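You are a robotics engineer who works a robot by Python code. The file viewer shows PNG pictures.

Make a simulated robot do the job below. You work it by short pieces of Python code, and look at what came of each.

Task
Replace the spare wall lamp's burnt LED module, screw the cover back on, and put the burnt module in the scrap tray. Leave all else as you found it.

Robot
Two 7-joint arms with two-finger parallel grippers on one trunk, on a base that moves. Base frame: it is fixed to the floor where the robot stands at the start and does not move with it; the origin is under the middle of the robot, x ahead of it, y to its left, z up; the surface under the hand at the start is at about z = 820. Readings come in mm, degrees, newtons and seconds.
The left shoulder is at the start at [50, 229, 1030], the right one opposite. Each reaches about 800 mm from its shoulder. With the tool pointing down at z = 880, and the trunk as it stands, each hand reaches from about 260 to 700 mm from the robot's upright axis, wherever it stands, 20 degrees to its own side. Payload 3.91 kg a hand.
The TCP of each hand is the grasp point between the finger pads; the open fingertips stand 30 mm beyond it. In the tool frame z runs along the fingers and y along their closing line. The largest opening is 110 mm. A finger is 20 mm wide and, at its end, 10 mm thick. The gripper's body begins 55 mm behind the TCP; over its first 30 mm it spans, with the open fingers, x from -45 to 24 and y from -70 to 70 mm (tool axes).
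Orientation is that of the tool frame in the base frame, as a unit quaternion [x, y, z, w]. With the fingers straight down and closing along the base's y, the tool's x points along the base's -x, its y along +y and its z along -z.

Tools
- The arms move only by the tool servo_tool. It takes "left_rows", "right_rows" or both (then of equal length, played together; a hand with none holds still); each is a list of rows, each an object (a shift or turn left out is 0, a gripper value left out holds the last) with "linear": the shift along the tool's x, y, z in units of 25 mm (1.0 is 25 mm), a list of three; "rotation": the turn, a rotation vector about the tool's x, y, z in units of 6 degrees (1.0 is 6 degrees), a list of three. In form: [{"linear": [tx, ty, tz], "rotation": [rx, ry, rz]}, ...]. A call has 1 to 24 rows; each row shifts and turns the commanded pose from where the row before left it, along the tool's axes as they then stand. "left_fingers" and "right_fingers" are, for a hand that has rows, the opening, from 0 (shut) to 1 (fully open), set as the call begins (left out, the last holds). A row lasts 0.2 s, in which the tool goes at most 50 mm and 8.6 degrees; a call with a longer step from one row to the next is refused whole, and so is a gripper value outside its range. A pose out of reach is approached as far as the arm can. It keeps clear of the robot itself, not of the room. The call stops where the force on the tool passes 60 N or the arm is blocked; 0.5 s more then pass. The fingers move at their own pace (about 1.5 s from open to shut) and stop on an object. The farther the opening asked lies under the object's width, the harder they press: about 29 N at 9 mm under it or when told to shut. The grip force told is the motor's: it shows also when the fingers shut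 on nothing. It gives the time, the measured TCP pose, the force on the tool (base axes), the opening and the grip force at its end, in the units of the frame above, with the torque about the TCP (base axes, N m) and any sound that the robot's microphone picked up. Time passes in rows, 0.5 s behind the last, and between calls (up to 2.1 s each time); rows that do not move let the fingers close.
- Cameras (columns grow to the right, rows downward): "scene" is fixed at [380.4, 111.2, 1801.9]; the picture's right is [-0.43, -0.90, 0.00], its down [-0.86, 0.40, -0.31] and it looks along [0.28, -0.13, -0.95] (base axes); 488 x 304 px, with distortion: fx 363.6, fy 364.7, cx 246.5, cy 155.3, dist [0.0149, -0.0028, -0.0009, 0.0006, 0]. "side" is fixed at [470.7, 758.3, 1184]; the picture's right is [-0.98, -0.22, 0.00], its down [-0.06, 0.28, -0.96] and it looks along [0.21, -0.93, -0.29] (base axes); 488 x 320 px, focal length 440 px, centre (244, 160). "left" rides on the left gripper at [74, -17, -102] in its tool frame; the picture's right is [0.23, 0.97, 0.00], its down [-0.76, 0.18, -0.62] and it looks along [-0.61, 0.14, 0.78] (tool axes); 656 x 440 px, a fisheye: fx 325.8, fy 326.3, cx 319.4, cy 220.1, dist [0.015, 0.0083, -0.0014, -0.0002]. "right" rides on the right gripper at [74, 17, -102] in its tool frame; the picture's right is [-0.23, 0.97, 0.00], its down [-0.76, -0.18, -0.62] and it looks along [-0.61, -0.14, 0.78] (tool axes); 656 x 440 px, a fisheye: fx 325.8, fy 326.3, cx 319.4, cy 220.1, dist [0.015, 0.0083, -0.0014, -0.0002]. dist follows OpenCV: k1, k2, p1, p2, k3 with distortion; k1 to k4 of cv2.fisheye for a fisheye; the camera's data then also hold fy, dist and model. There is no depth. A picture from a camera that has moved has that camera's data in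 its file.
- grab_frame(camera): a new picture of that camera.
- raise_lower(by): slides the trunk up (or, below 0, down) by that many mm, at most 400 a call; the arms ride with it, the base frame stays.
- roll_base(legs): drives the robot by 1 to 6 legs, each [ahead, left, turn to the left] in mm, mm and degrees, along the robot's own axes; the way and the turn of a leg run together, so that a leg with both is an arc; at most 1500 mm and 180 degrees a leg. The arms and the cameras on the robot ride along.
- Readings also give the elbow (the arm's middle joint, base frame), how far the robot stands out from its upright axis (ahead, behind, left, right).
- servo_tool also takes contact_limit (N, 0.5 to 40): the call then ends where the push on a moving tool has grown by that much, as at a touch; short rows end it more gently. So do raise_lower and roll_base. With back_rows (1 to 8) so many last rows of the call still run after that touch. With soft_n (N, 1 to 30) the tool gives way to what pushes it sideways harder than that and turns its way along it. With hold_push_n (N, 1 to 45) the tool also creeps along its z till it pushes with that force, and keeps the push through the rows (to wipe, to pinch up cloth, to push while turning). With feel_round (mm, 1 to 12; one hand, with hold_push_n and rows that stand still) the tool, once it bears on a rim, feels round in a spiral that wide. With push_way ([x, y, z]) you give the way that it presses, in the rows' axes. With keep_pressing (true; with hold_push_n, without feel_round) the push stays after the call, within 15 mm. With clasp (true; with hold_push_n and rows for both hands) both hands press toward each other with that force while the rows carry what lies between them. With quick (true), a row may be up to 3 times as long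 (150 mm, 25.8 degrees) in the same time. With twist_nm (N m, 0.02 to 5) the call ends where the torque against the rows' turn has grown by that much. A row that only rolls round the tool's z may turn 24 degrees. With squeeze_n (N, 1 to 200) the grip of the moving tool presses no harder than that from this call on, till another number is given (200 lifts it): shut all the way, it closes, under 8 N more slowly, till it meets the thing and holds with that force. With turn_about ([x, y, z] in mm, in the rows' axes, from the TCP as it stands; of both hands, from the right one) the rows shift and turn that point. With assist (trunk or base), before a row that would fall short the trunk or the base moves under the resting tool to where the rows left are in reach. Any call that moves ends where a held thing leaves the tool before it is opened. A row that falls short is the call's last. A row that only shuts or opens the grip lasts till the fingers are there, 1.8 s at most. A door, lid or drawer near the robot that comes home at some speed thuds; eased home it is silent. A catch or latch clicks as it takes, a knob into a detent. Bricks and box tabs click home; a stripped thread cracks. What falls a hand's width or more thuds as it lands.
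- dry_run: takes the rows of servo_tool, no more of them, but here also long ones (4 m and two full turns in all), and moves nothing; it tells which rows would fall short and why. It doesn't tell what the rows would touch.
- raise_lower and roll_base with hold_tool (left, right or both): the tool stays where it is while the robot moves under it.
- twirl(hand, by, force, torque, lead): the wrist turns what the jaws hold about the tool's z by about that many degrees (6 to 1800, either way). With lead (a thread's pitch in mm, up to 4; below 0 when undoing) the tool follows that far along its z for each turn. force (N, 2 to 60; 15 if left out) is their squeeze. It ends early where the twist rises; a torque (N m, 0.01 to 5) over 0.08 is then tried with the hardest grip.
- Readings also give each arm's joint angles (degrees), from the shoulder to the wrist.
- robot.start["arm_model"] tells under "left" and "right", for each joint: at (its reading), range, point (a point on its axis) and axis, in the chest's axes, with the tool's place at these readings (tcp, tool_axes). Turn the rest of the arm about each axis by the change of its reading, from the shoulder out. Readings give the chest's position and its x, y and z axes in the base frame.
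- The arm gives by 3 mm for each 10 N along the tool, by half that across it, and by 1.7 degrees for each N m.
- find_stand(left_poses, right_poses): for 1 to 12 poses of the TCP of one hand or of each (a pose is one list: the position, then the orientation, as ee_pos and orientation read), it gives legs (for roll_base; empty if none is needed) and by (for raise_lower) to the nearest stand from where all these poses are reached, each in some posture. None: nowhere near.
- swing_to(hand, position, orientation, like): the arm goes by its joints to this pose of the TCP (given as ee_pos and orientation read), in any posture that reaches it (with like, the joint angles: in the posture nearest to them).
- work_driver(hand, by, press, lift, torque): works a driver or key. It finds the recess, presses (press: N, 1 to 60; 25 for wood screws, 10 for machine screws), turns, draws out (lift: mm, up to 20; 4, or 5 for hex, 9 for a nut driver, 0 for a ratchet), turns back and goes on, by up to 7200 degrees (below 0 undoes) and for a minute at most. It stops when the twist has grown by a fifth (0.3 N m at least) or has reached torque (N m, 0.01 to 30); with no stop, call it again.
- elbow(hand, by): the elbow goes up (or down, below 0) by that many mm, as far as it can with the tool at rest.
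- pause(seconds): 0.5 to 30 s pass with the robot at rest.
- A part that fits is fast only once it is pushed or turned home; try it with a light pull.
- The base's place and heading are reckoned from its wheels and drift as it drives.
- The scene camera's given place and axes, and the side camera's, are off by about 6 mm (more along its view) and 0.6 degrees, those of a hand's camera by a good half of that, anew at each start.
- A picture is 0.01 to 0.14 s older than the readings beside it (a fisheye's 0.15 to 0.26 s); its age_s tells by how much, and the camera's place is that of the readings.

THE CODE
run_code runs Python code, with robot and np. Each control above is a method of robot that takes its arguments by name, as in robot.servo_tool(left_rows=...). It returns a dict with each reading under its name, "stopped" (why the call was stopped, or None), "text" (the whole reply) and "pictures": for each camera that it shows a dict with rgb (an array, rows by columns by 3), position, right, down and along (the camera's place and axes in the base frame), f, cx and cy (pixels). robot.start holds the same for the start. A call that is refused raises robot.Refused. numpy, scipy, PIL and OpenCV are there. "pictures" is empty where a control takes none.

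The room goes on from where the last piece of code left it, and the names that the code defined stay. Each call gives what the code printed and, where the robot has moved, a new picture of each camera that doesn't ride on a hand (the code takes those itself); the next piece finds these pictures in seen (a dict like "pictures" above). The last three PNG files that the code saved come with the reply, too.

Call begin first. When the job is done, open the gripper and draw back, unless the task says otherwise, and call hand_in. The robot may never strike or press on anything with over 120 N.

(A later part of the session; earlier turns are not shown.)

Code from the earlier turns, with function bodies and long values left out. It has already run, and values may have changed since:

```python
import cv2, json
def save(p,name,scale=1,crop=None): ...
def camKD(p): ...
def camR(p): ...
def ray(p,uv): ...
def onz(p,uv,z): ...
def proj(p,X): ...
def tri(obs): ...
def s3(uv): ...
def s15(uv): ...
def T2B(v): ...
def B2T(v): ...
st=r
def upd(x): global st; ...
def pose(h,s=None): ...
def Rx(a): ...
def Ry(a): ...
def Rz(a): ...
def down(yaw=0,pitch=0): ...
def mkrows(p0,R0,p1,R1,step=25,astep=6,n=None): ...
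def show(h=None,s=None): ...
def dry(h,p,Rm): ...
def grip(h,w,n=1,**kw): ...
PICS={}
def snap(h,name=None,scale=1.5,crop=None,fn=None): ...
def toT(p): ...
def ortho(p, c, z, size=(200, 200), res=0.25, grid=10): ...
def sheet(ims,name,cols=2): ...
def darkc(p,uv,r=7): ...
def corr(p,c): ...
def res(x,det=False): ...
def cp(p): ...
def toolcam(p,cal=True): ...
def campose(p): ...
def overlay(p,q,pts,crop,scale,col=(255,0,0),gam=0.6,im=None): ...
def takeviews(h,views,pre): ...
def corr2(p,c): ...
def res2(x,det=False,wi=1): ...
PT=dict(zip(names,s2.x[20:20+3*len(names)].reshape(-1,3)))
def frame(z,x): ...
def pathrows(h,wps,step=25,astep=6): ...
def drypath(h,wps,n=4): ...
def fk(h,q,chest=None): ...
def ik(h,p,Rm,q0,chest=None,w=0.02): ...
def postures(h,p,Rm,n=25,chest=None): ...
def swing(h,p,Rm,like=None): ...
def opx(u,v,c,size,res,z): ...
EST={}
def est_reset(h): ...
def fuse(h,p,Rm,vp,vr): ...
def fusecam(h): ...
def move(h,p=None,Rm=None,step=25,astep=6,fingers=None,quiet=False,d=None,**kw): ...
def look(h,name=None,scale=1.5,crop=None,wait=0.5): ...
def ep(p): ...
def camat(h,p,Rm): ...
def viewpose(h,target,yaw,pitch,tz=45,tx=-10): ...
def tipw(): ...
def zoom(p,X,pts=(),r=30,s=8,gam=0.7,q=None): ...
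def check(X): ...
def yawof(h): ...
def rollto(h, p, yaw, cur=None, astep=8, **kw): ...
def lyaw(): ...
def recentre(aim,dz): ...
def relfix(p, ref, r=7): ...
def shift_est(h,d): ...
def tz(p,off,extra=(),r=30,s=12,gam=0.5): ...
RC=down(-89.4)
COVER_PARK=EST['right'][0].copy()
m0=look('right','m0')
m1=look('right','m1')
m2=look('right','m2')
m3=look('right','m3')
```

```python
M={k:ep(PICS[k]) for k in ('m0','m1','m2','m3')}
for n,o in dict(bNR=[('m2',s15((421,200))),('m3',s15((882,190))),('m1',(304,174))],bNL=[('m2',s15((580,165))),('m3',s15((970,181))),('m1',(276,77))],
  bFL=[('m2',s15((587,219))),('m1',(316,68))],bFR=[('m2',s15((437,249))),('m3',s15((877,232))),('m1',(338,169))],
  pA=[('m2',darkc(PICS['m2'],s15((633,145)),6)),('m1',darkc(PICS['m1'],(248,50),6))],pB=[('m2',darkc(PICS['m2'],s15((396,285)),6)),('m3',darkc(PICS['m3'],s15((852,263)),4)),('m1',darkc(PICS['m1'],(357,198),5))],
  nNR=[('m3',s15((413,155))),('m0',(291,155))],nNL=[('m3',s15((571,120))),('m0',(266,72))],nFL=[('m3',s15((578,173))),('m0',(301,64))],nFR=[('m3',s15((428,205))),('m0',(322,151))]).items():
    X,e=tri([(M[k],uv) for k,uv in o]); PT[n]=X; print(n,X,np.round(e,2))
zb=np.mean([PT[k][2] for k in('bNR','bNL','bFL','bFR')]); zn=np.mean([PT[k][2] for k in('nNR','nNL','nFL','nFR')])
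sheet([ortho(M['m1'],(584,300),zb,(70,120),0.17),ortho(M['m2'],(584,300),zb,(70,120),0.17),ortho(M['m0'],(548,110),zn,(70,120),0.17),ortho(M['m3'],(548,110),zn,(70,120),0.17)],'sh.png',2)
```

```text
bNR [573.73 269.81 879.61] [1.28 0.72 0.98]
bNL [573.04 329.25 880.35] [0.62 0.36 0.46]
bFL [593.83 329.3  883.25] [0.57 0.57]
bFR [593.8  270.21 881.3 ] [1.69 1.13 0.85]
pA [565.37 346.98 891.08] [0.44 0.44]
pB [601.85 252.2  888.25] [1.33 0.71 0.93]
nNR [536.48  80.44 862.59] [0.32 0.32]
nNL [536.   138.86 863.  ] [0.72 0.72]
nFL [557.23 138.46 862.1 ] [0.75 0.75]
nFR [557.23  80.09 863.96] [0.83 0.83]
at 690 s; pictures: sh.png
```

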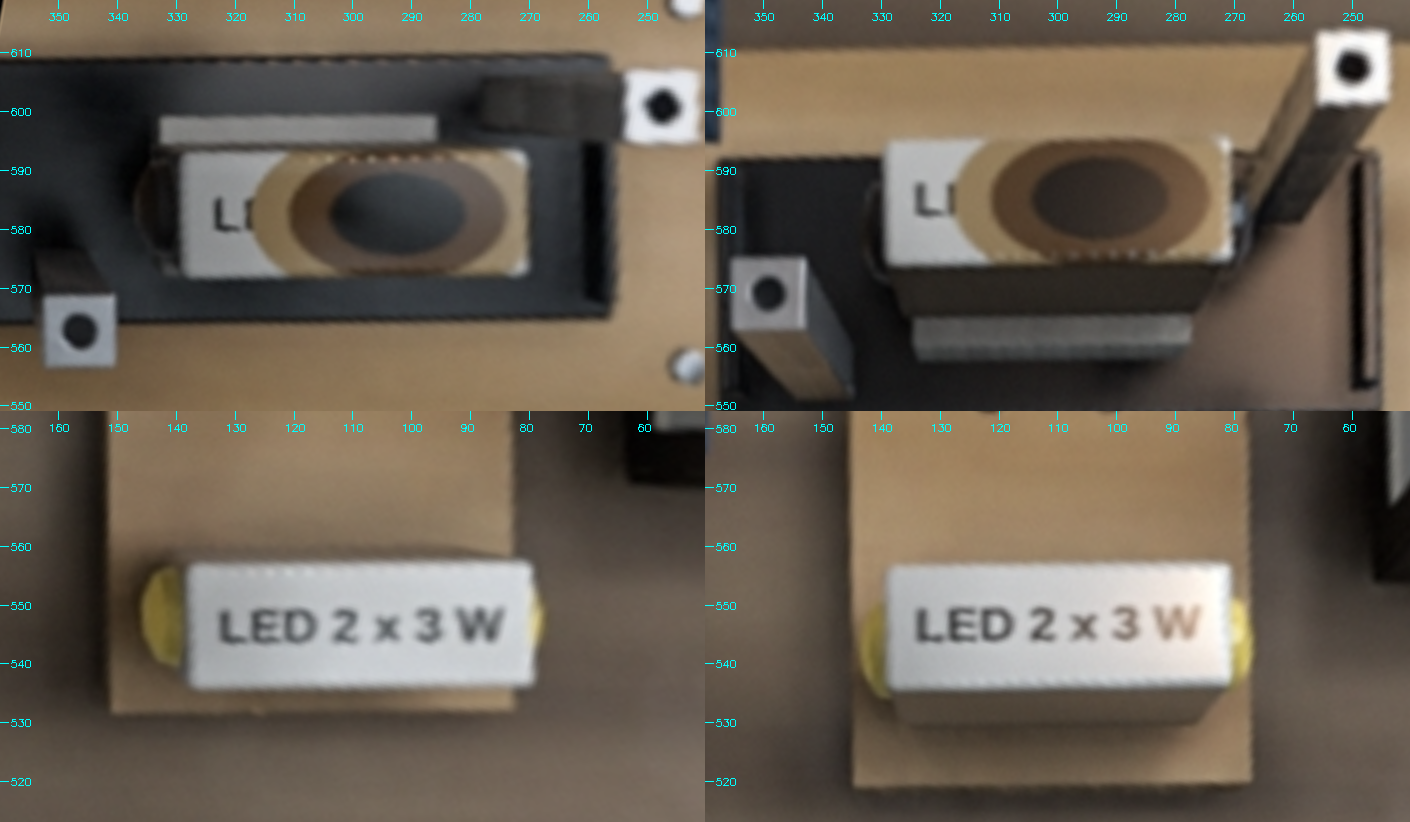

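```python
move('right',[583.7,299.7,950],down(-45),quiet=True,fingers=36/110,astep=8)
move('right',[583.7,299.7,930],RC,quiet=True,astep=8); look('right')
move('right',[583.7,299.7,915],RC,step=5,quiet=True); p0=look('right')
move('right',[583.7,299.7,889.5],RC,step=4,contact_limit=4,quiet=True); p1=look('right','bm0')
grip('right',0,n=5,squeeze_n=200); p2=look('right','bm1'); print(st['right_mean force']); BM_GRIP=EST['right'][0].copy(); print(BM_GRIP)
move('right',d=[0,0,3],step=1,contact_limit=30); p3=look('right'); print(st['right_mean force'])
sheet([p0,p1,p2,p3],'sh.png',2)
```

```text
right t 699.8 p [583.34 298.7  890.4 ] z [-0.002, 0.001, -1.0] y [1.0, 0.012, -0.002] F [-0.   -0.63  0.6 ] T [-0.03  0.02  0.  ] w 21.0 g 29.6 q [82, -10, -103, 55, -90, 76, -25]
  > left_mean force: [0.03, 0.09, -1.05]
  > right_mean force: [-0.4, -0.1, 0.21]
  > right joints allow a turn about the tool's z of: [190.0, -140.0]
[-0.52, -0.19, 0.17]
[583.81 299.71 889.7 ]
right t 701.1 p [583.43 298.73 890.4 ] z [-0.005, -0.004, -1.0] y [1.0, 0.01, -0.005] F [-3.13 -0.09 -7.  ] T [-0.02  0.11  0.03] w 21.0 g 29.0 q [82, -10, -103, 55, -90, 76, -25]
  > right joints allow a turn about the tool's z of: [190.0, -140.0]
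   est [583.77 299.61 892.45]
[-1.72, 0.93, -7.95]
at 702 s; pictures: scene, side, bm0.png, bm1.png, sh.png
```

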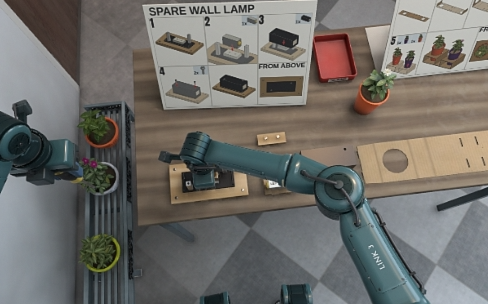

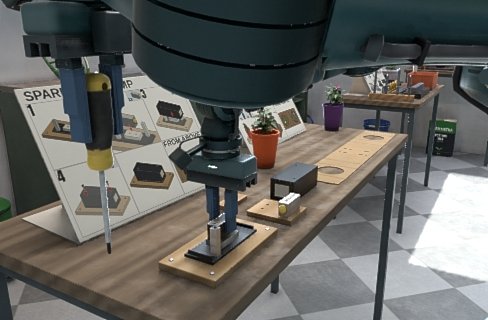

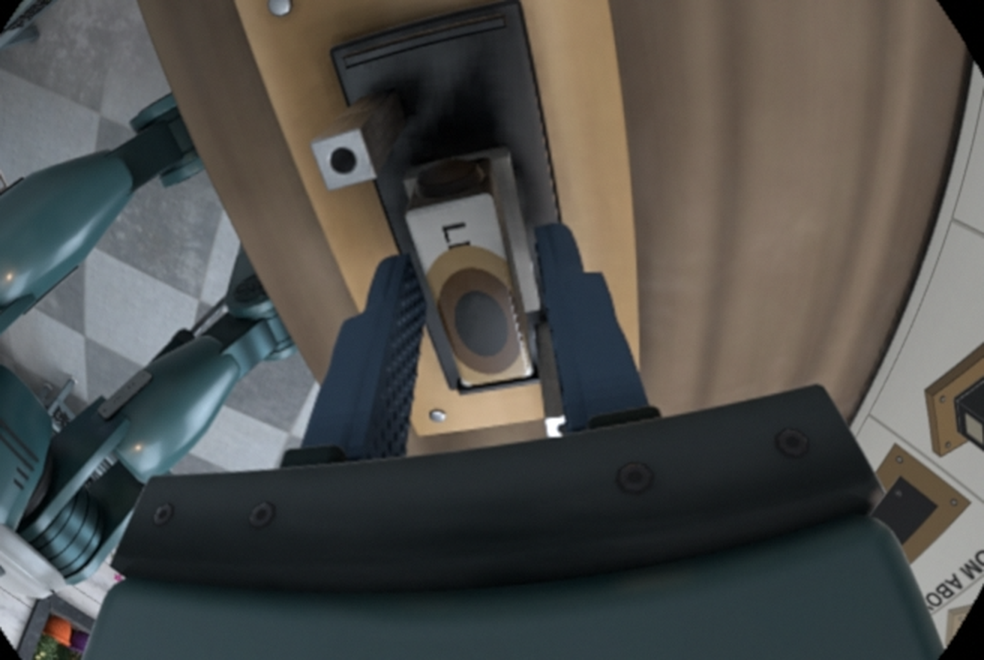

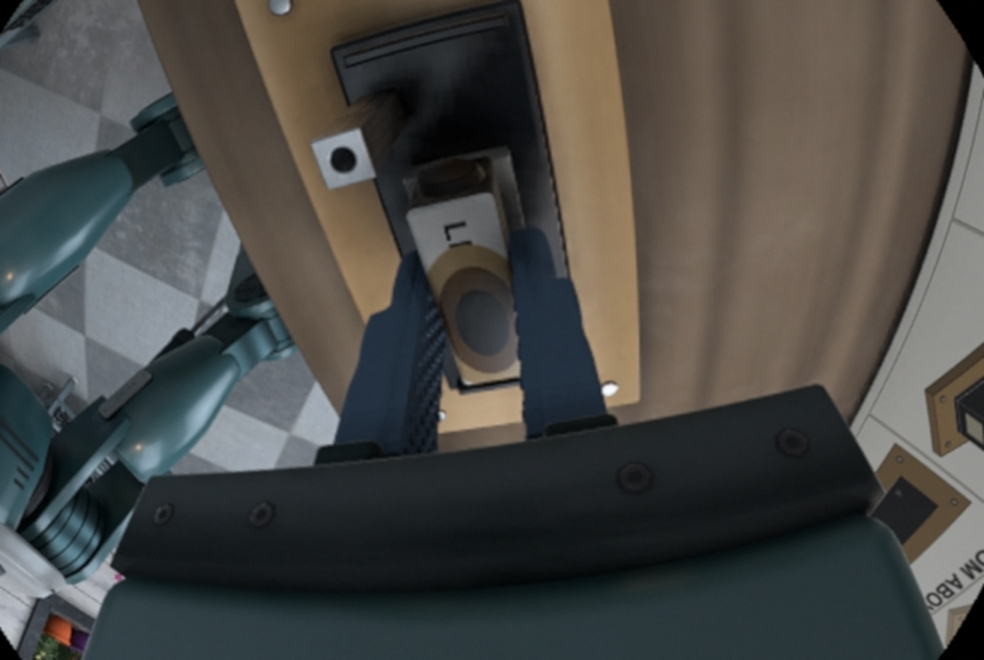

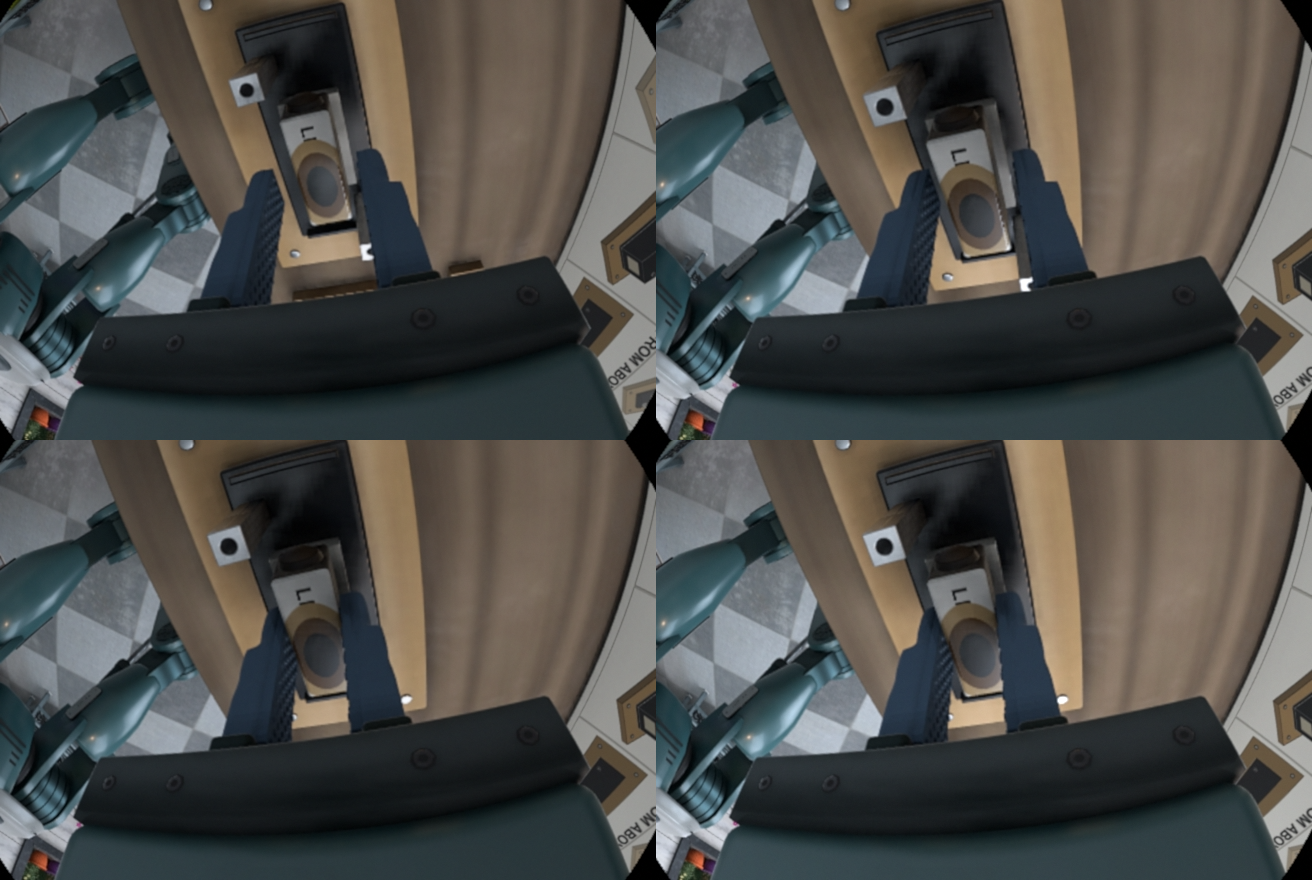

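```python
def raw(h,d,n=1,**kw):
    Rm=EST[h][1]; rows=[{'linear':list(map(float,Rm.T@np.array(d,float)/n/25))} for _ in range(n)]+[{},{}]
    upd(robot.servo_tool(**{h+'_rows':rows},**kw)); EST[h][0]=EST[h][0]+np.array(d,float)
    ex=[l for l in st['text'].split('\n') if 'sound' in l or 'heard' in l or 'stopped' in l]
    F=B2T(st.get(h+'_mean force',st[h+'_force'])); print('cmd',EST[h][0],'meas',pose(h)[0],'F',F,'T',B2T(st[h+'_torque']),'w',st[h+'_width'],ex); return F
for i in range(10):
    F=raw('right',[0,0,1.5],2)
    if F[2]<-26 or F[2]>-1.5 or st['stopped']: break
p=look('right','bm2')
```

```text
cmd [583.96 299.6  893.49] meas [583.43 298.73 890.8 ] F [ -1.14   0.46 -10.77] T [ 0.02  0.05 -0.01] w 21.0 []
cmd [583.96 299.6  894.99] meas [583.78 299.9  892.4 ] F [ -1.96  -1.3  -10.59] T [-0.09  0.08 -0.01] w 21.0 []
cmd [583.96 299.6  896.49] meas [583.12 300.63 898.9 ] F [-1.91 -0.82 -4.86] T [-0.03  0.09 -0.01] w 21.0 ['heard: pop']
cmd [583.96 299.6  897.99] meas [583.24 299.93 899.3 ] F [-0.62  0.35 -0.47] T [ 0.03  0.02 -0.02] w 21.0 []
at 706 s; pictures: scene, side, bm2.png
```

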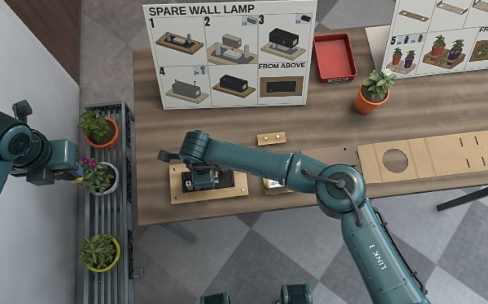

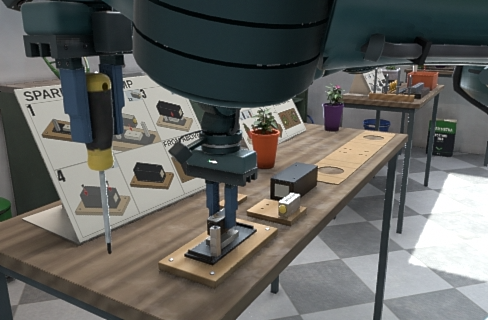

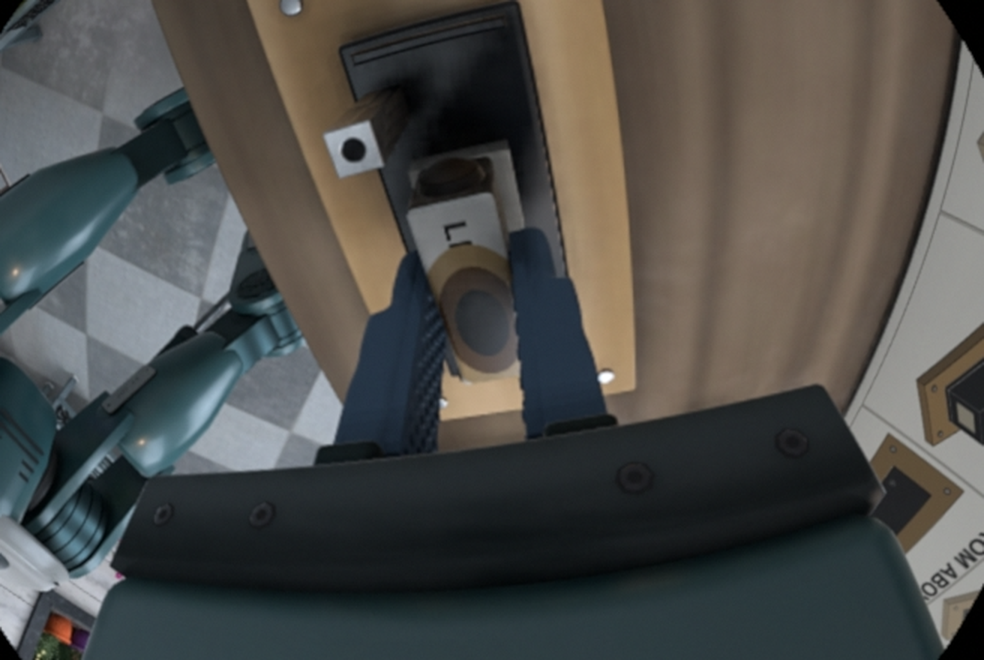

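```python
move('right',d=[0,0,12],step=2,quiet=True,contact_limit=12); look('right')
move('right',[583.8,299.7,965],RC,step=8,quiet=True); look('right')
ps=snap('side','sd',6,(170,140,310,280))
HC=(PT['h1']+PT['h2'])/2; print(HC, np.degrees(np.arctan2(*(PT['h2']-PT['h1'])[[0,1]]*[1,-1])))
move('right',[HC[0],HC[1],965],RC,step=15,quiet=True); look('right')
move('right',[HC[0],HC[1],895],RC,step=8); p=look('right','bm3')
```

```text
[603.86 110.32 831.25] 0.5351197720763164
right t 716.0 p [604.22 112.37 895.9 ] z [0.004, 0.002, -1.0] y [1.0, 0.01, 0.004] F [ 0.6  -0.22 -0.9 ] T [0.   0.   0.03] w 21.0 g 28.6 q [84, 22, -102, 81, -94, 74, -31]
  > right joints allow a turn about the tool's z of: [200.0, -140.0]
   est [603.94 110.79 895.2 ]
at 716 s; pictures: scene, side, sd.png, bm3.png
```

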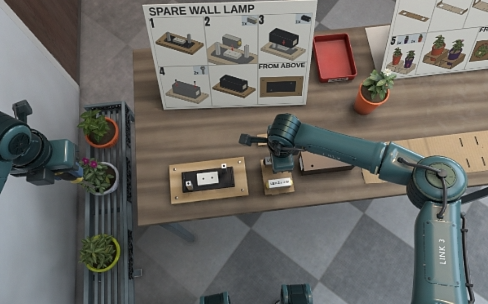

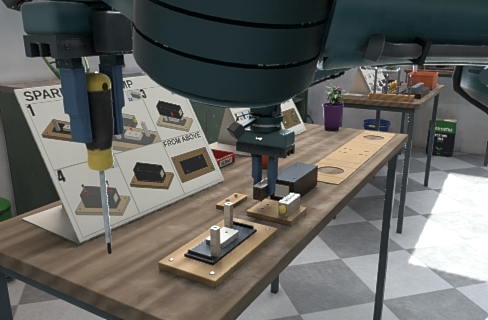

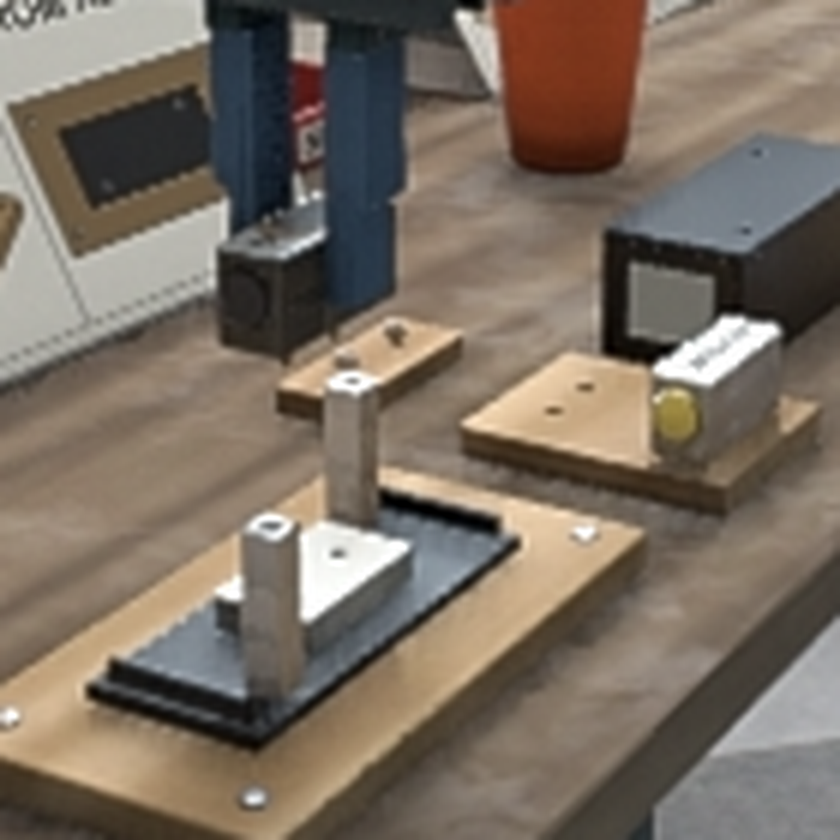

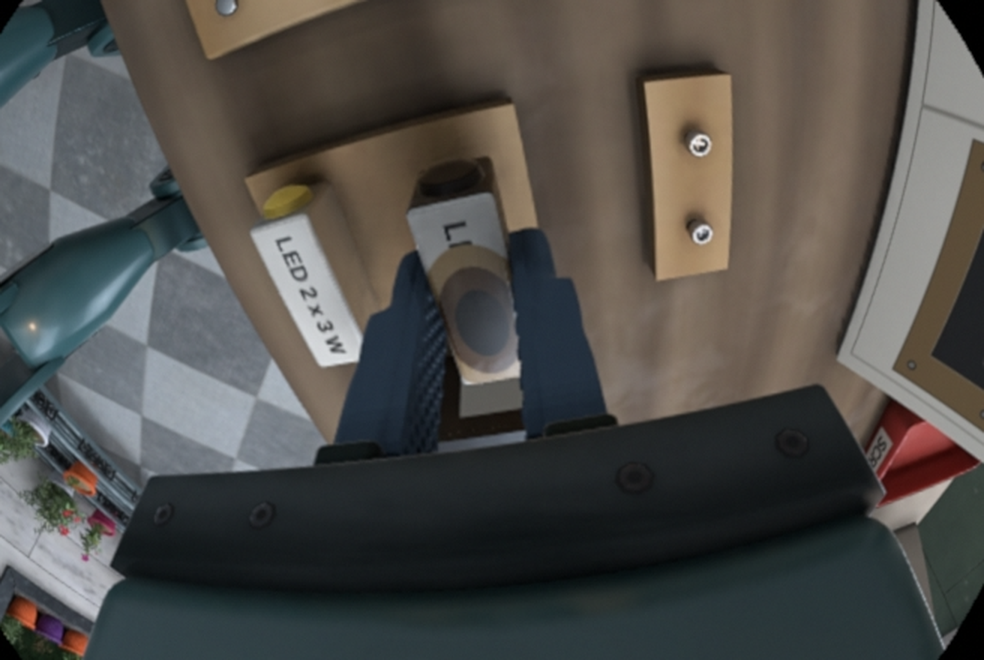

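```python
move('right',[HC[0],HC[1],888],RC,step=3,quiet=True); look('right')
move('right',[HC[0],HC[1],884],RC,step=2,quiet=True,contact_limit=3); look('right'); print(EST['right'][0])
move('right',[HC[0],HC[1],868],RC,step=0.8,contact_limit=3)
p=look('right','bm4'); print(EST['right'][0],st['right_mean force'])
```

```text
[603.51 110.37 884.32]
right t 723.6 p [604.7  110.94 871.  ] z [0.004, 0.002, -1.0] y [1.0, 0.01, 0.004] F [0.32 0.63 0.6 ] T [-0.05  0.   -0.03] w 21.0 g 28.6 q [82, 22, -103, 79, -95, 72, -31]
STOPPED stopped in row 19 (right hand): the force on the tool changed by as much as was asked; the commanded pose now lies on the row's line, as far along as the tool got
  > right joints allow a turn about the tool's z of: [200.0, -140.0]
  > stopped in row 19 (right hand): the force on the tool changed by as much as was asked; the commanded pose now lies on the row's line, as far along as the tool got
   est [604.7  110.94 871.  ]
[603.84 111.03 870.46] [0.12, -0.01, 0.33]
at 724 s; pictures: scene, side, bm4.png
```

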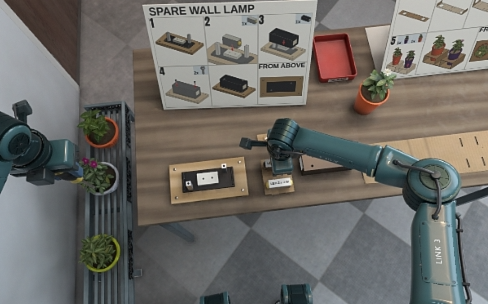

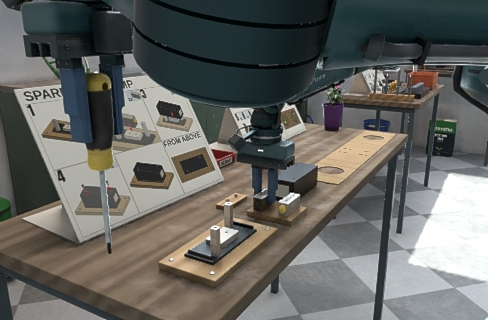

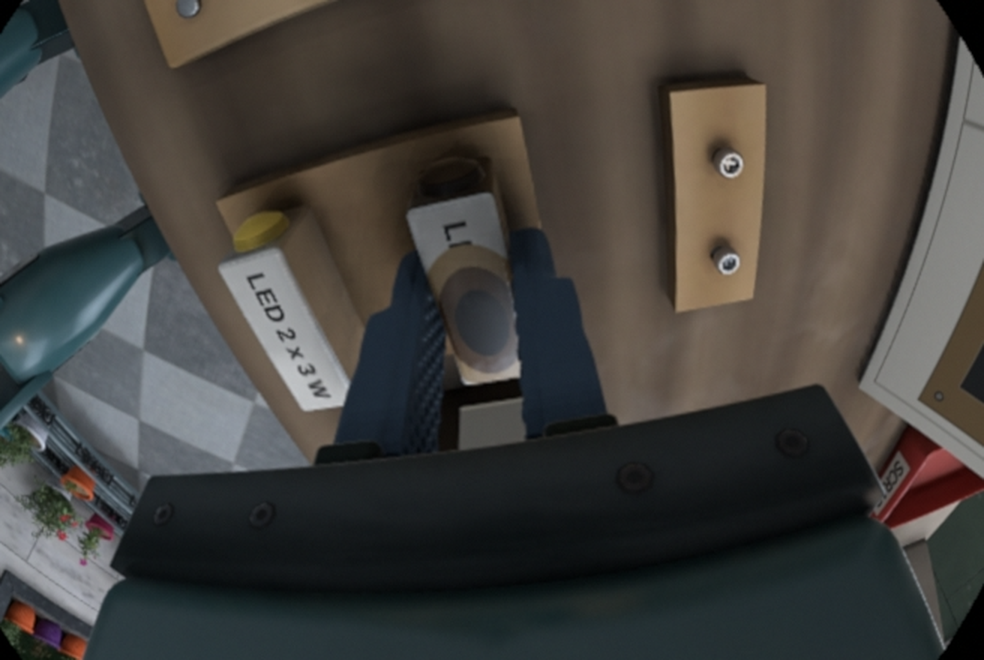

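```python
BM_PARK=EST['right'][0].copy()
grip('right',36,n=3)
move('right',d=[0,0,75],step=8,quiet=True)
move('right',[583.7,299.7,945],RC,step=20,quiet=True); k0=look('right','k0')
move('right',[583.7,299.7,925],RC,step=5,quiet=True); k1=look('right','k1')
for p in (k0,k1):
    hs=[np.array([583.7,299.7,850])+s*np.array([-0.115,12,0]) for s in(1,-1)]
    print([relfix(p,x,8) for x in hs])
sheet([zoom(p,[583.7,299.7,850],hs,r=70,s=5) for p in (k0,k1)],'sh.png')
```

```text
right t 725.1 p [604.7  110.94 871.  ] z [0.004, 0.002, -1.0] y [1.0, 0.01, 0.004] F [-0.51  0.57  0.2 ] T [ 0.01 -0.02 -0.01] w 36.1 g 0.1 q [82, 22, -103, 79, -95, 72, -31]
  > left_mean force: [-0.17, 0.12, -1.21]
  > right_mean force: [-0.11, -0.42, 0.06]
  > right joints allow a turn about the tool's z of: [200.0, -140.0]
[array([-0.92, -0.17,  0.  ]), array([-0.92, -0.26,  0.  ])]
[array([-0.55, -0.43,  0.  ]), array([-0.61, -0.4 ,  0.  ])]
at 732 s; pictures: scene, side, k0.png, k1.png, sh.png
```

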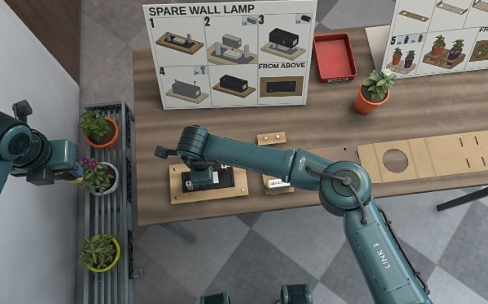

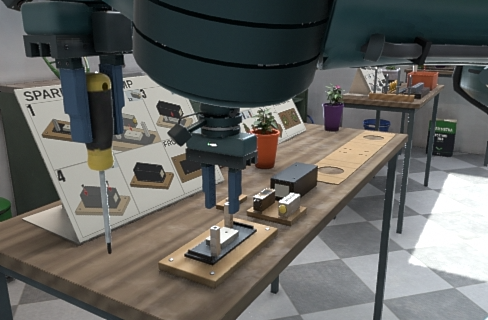

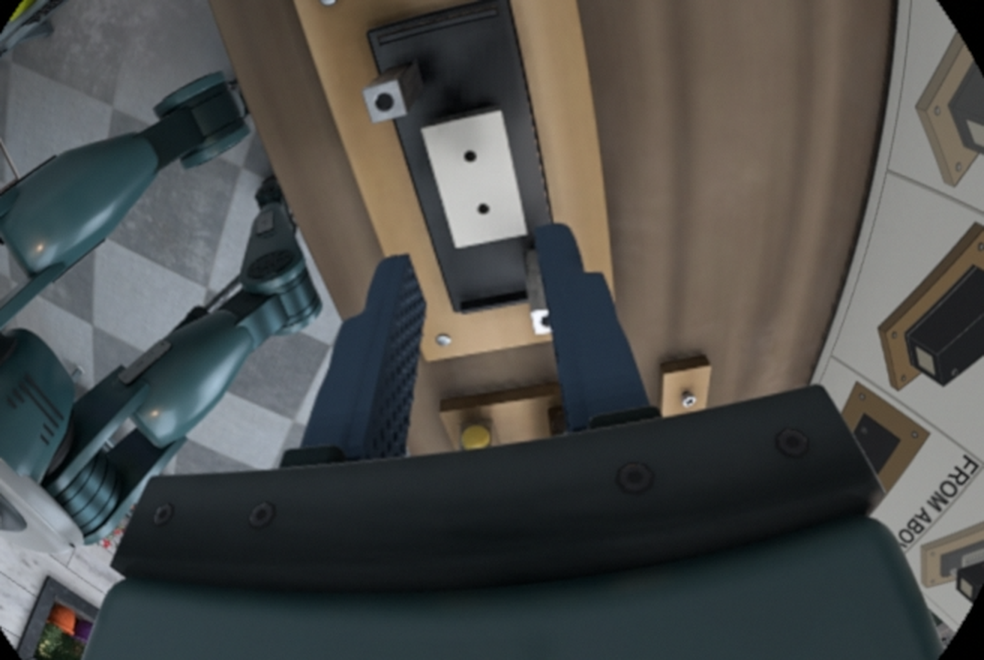

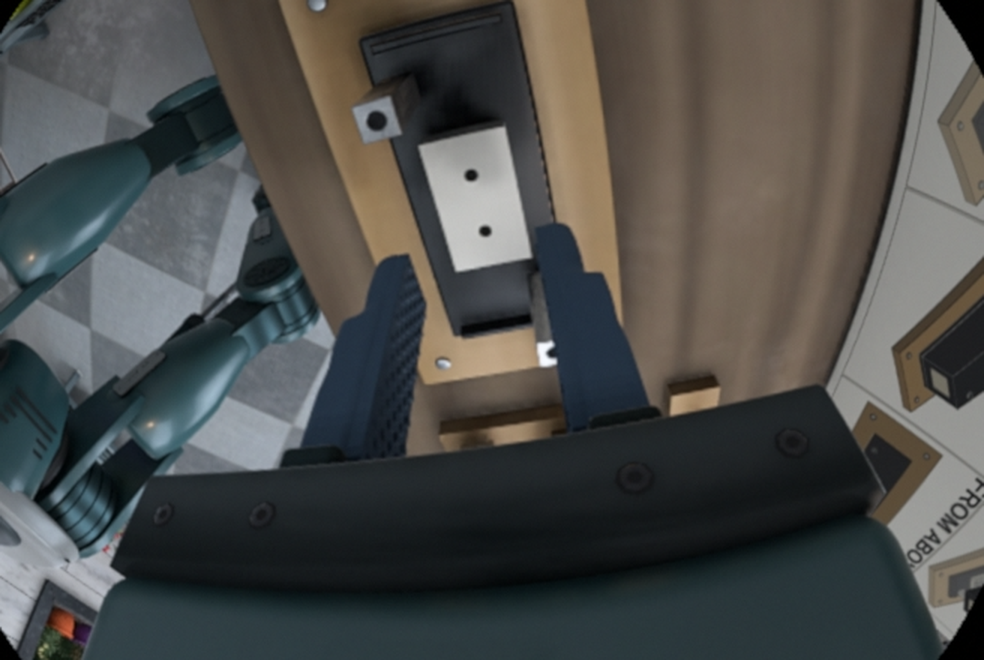

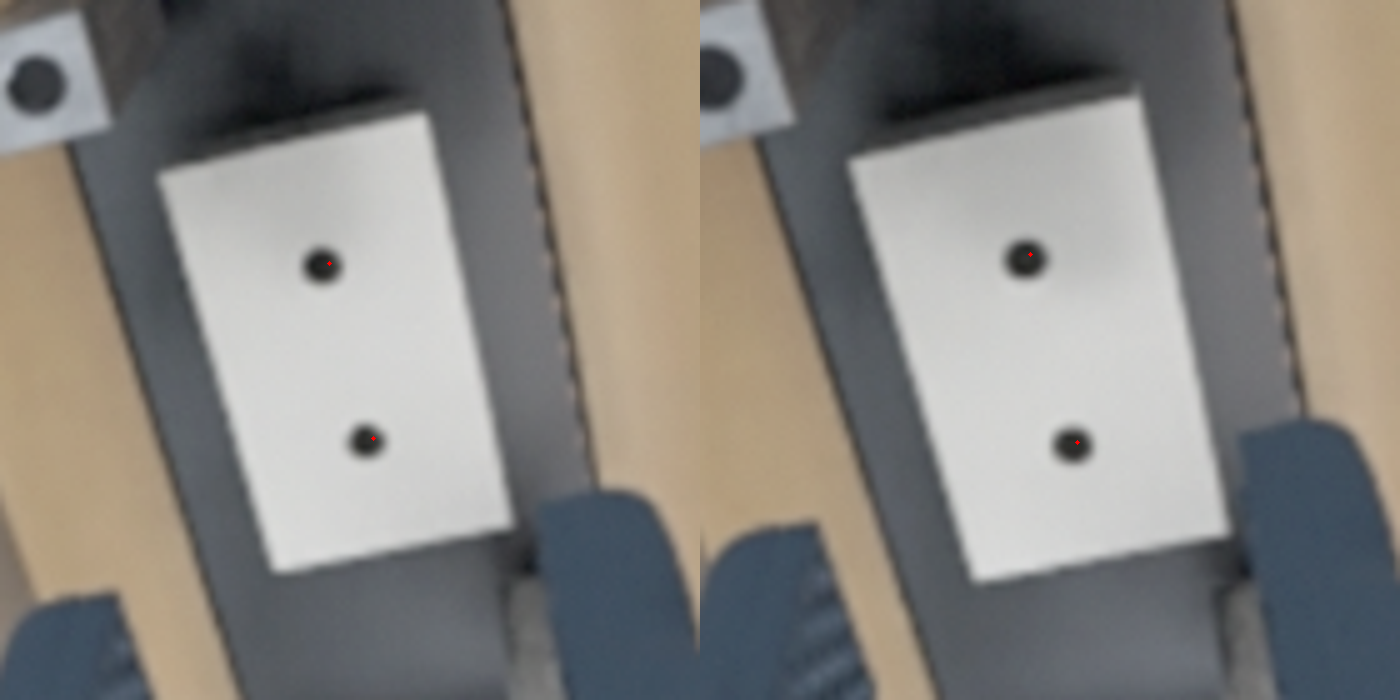

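```python
move('right',d=[0,0,20],step=10,quiet=True)
NM=np.array([546.7,109.9,0])
move('right',NM+[0,0,945],RC,step=20,quiet=True); look('right')
move('right',NM+[0,0,900],RC,step=8,quiet=True); look('right')
move('right',NM+[0,0,871],RC,step=4,quiet=True,contact_limit=4); p0=look('right','nm0')
def toolortho(p,c,z,size,res):
    # view along the tool's z of the plane at tool z; up=+x, right=+y
    q=toolcam(p); W=int(size[1]/res);H=int(size[0]/res)
    xs=c[0]+size[0]/2-(np.arange(H)+.5)*res; ys=c[1]-size[1]/2+(np.arange(W)+.5)*res
    Xg,Yg=np.meshgrid(xs,ys,indexing='ij'); uv=proj(q,np.c_[Xg.ravel(),Yg.ravel(),np.full(Xg.size,z)]).astype(np.float32)
    a=((np.asarray(p['rgb'])/255.)**0.7*255).astype(np.uint8)
    im=cv2.remap(a,uv[:,0].reshape(H,W),uv[:,1].reshape(H,W),cv2.INTER_CUBIC)
    return im,(lambda x,y:(int(round((y-c[1]+size[1]/2)/res)),int(round((c[0]+size[0]/2-x)/res))))
def modview(p):
    im,f=toolortho(p,(0,0),8,(80,46),0.1); cv2.rectangle(im,f(29.3,-10.5),f(-29.3,10.5),(255,0,0),1); return im
sheet([modview(PICS['bm0']),modview(PICS['bm4']),modview(p0)],'sh.png',3); print(EST['right'][0])
```

```text
[546.06 109.65 870.92]
at 741 s; pictures: scene, side, nm0.png, sh.png
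```

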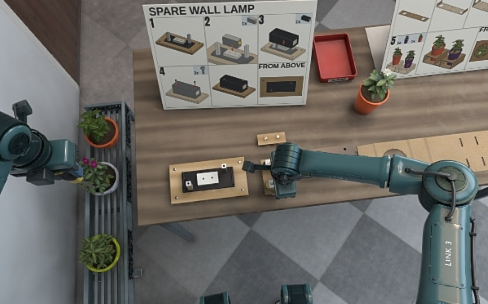

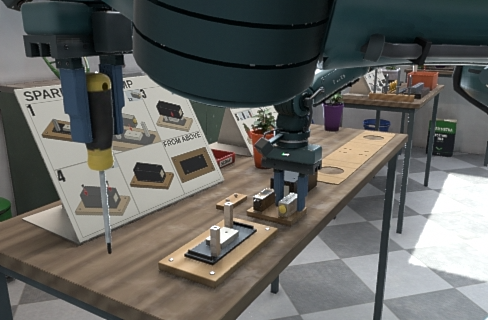

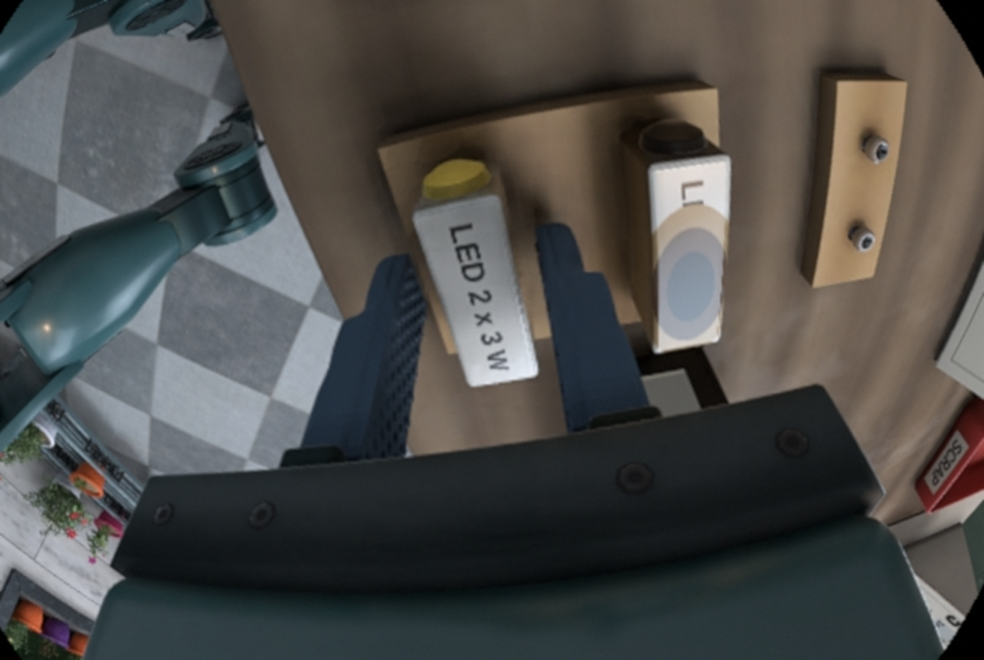

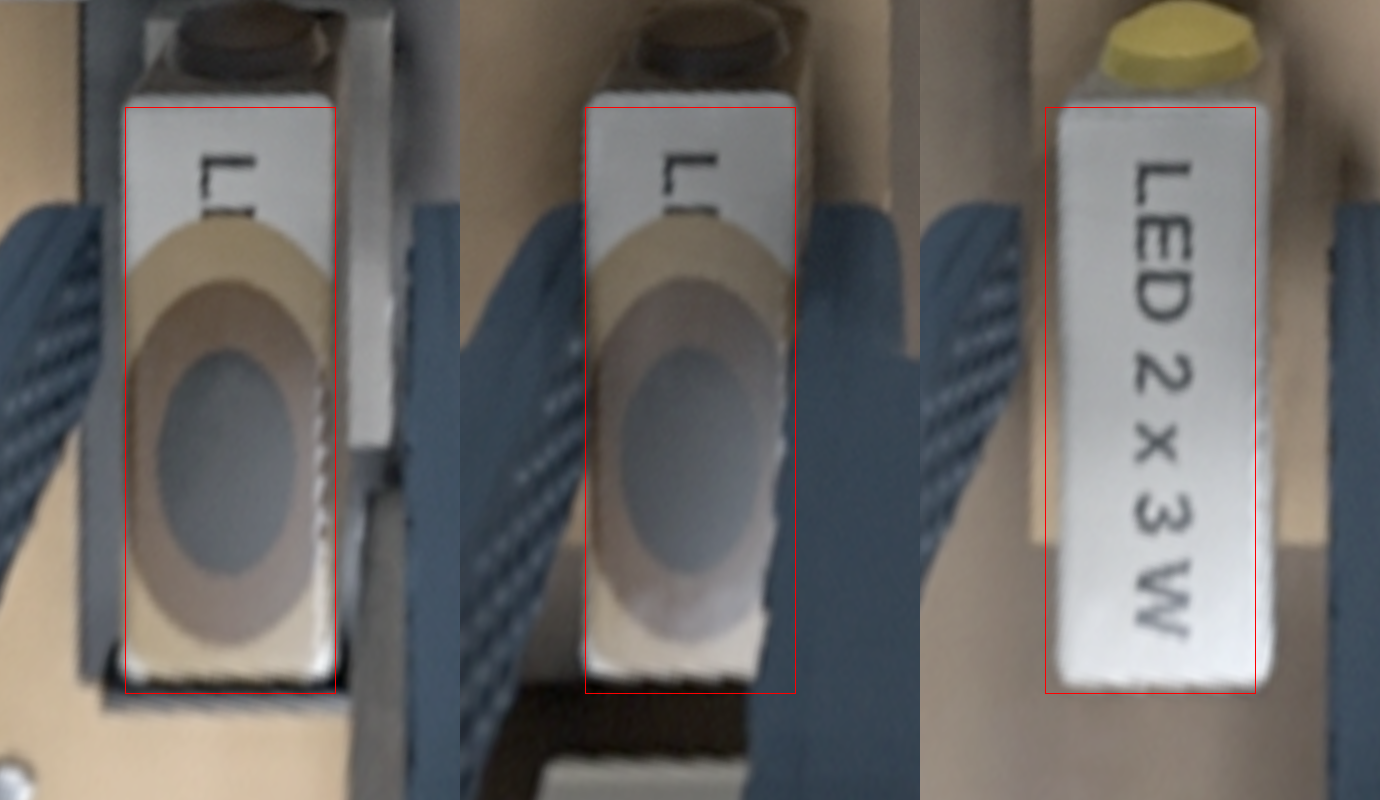

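```python
move('right',d=[1.5,-0.9,0],quiet=True); p0=look('right')
grip('right',0,n=5,squeeze_n=200); p1=look('right'); print(st['right_mean force'])
move('right',d=[0,0,16],step=1.5,contact_limit=15); p2=look('right'); print(st['right_mean force'])
sheet([modview(p0),modview(p1),modview(p2)],'sh.png',3)
```

```text
right t 743.8 p [549.01 108.86 873.4 ] z [0.001, 0.002, -1.0] y [1.0, 0.012, 0.001] F [-0.28 -0.09  0.2 ] T [-0.02  0.   -0.02] w 20.8 g 29.1 q [83, 27, -106, 94, -98, 72, -21]
  > left_mean force: [-0.06, 0.07, -0.96]
  > right_mean force: [-0.19, -0.1, 0.25]
  > right joints allow a turn about the tool's z of: [190.0, -150.0]
[-0.43, -0.41, 0.05]
right t 746.8 p [548.79 109.52 887.  ] z [0.001, 0.002, -1.0] y [1.0, 0.012, 0.001] F [-0.28 -0.41  0.6 ] T [0.   0.   0.02] w 20.8 g 28.6 q [84, 27, -105, 95, -97, 73, -21]
  > right joints allow a turn about the tool's z of: [190.0, -150.0]
   est [547.79 108.74 887.27]
[0.25, 0.03, -0.85]
at 747 s; pictures: scene, side, sh.png
```

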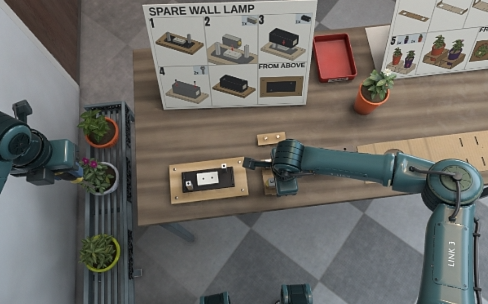

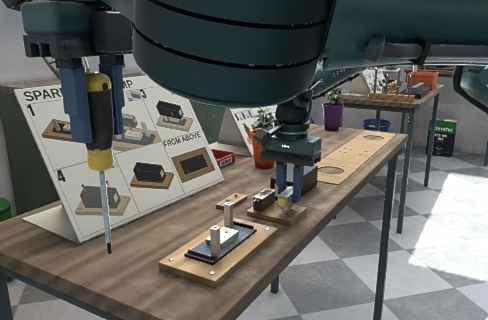

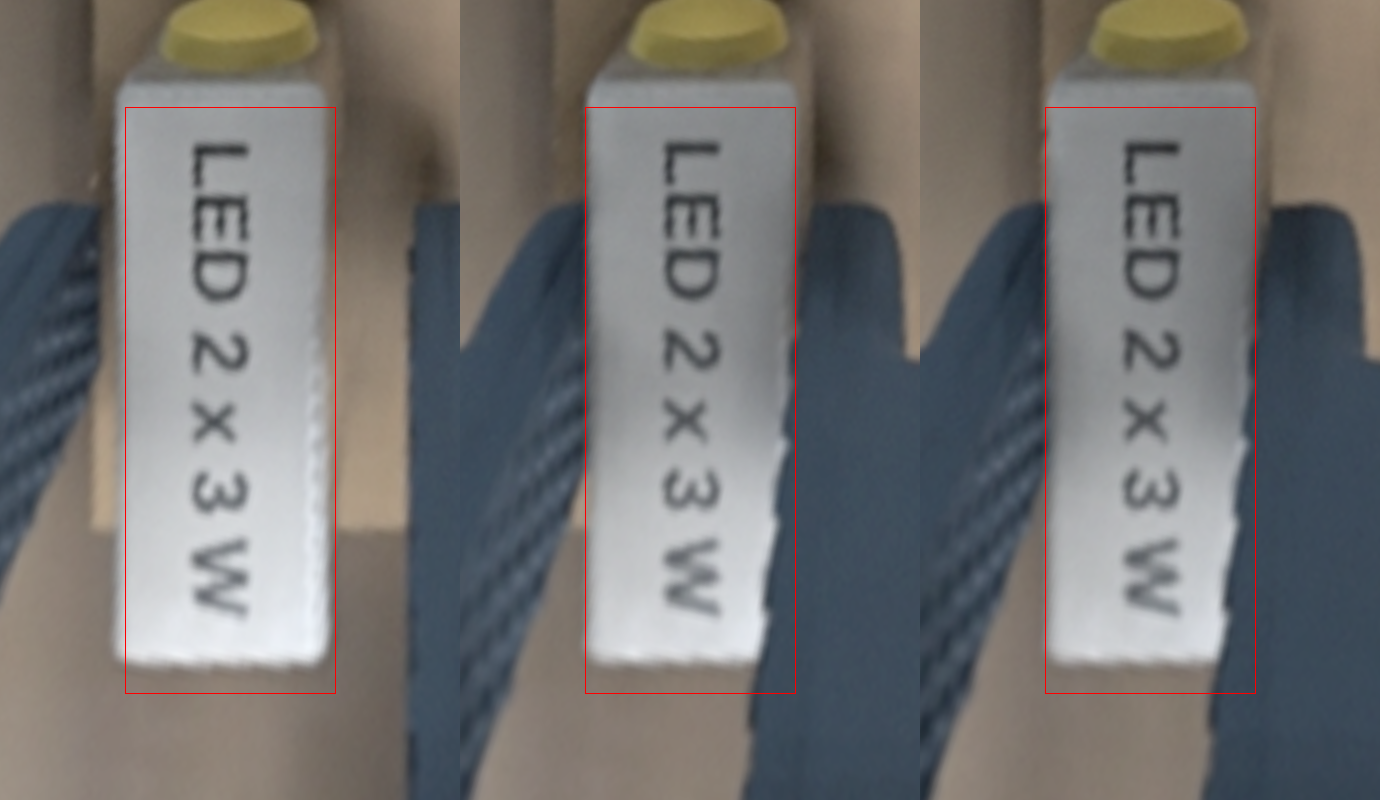

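```python
move('right',d=[0,0,65],step=10,quiet=True)
TG=BM_GRIP+[0,-1.1,0]
move('right',[TG[0],TG[1],952],RC,step=15,quiet=True); look('right')
move('right',[TG[0],TG[1],920],RC,step=5,quiet=True); look('right')
move('right',[TG[0],TG[1],903],RC,step=3,quiet=True,contact_limit=3); p=look('right','nm1')
def postA(p,z=888.7):
    q=ep(p); return onz(q,darkc(p,proj(q,[565.4,347.2,z]),13),z)
for k in ('bm0','bm1','bm2','k0','k1','nm1'): print(k,PICS[k]['est'][0],postA(PICS[k]))
sheet([ortho(ep(PICS[k]),(584,325),849.8,(70,70),0.1) for k in ('bm2','nm1')],'sh.png')
```

```text
bm0 [583.81 299.71 889.7 ] [565.63 347.53 888.7 ]
bm1 [583.81 299.71 889.7 ] [565.69 347.67 888.7 ]
bm2 [583.96 299.68 898.08] [565.93 347.01 888.7 ]
k0 [583.69 298.43 943.92] [568.44 347.18 888.7 ]
k1 [583.53 299.82 925.91] [567.24 346.96 888.7 ]
nm1 [583.88 298.56 903.13] [565.51 346.75 888.7 ]
at 757 s; pictures: scene, side, nm1.png, sh.png
```

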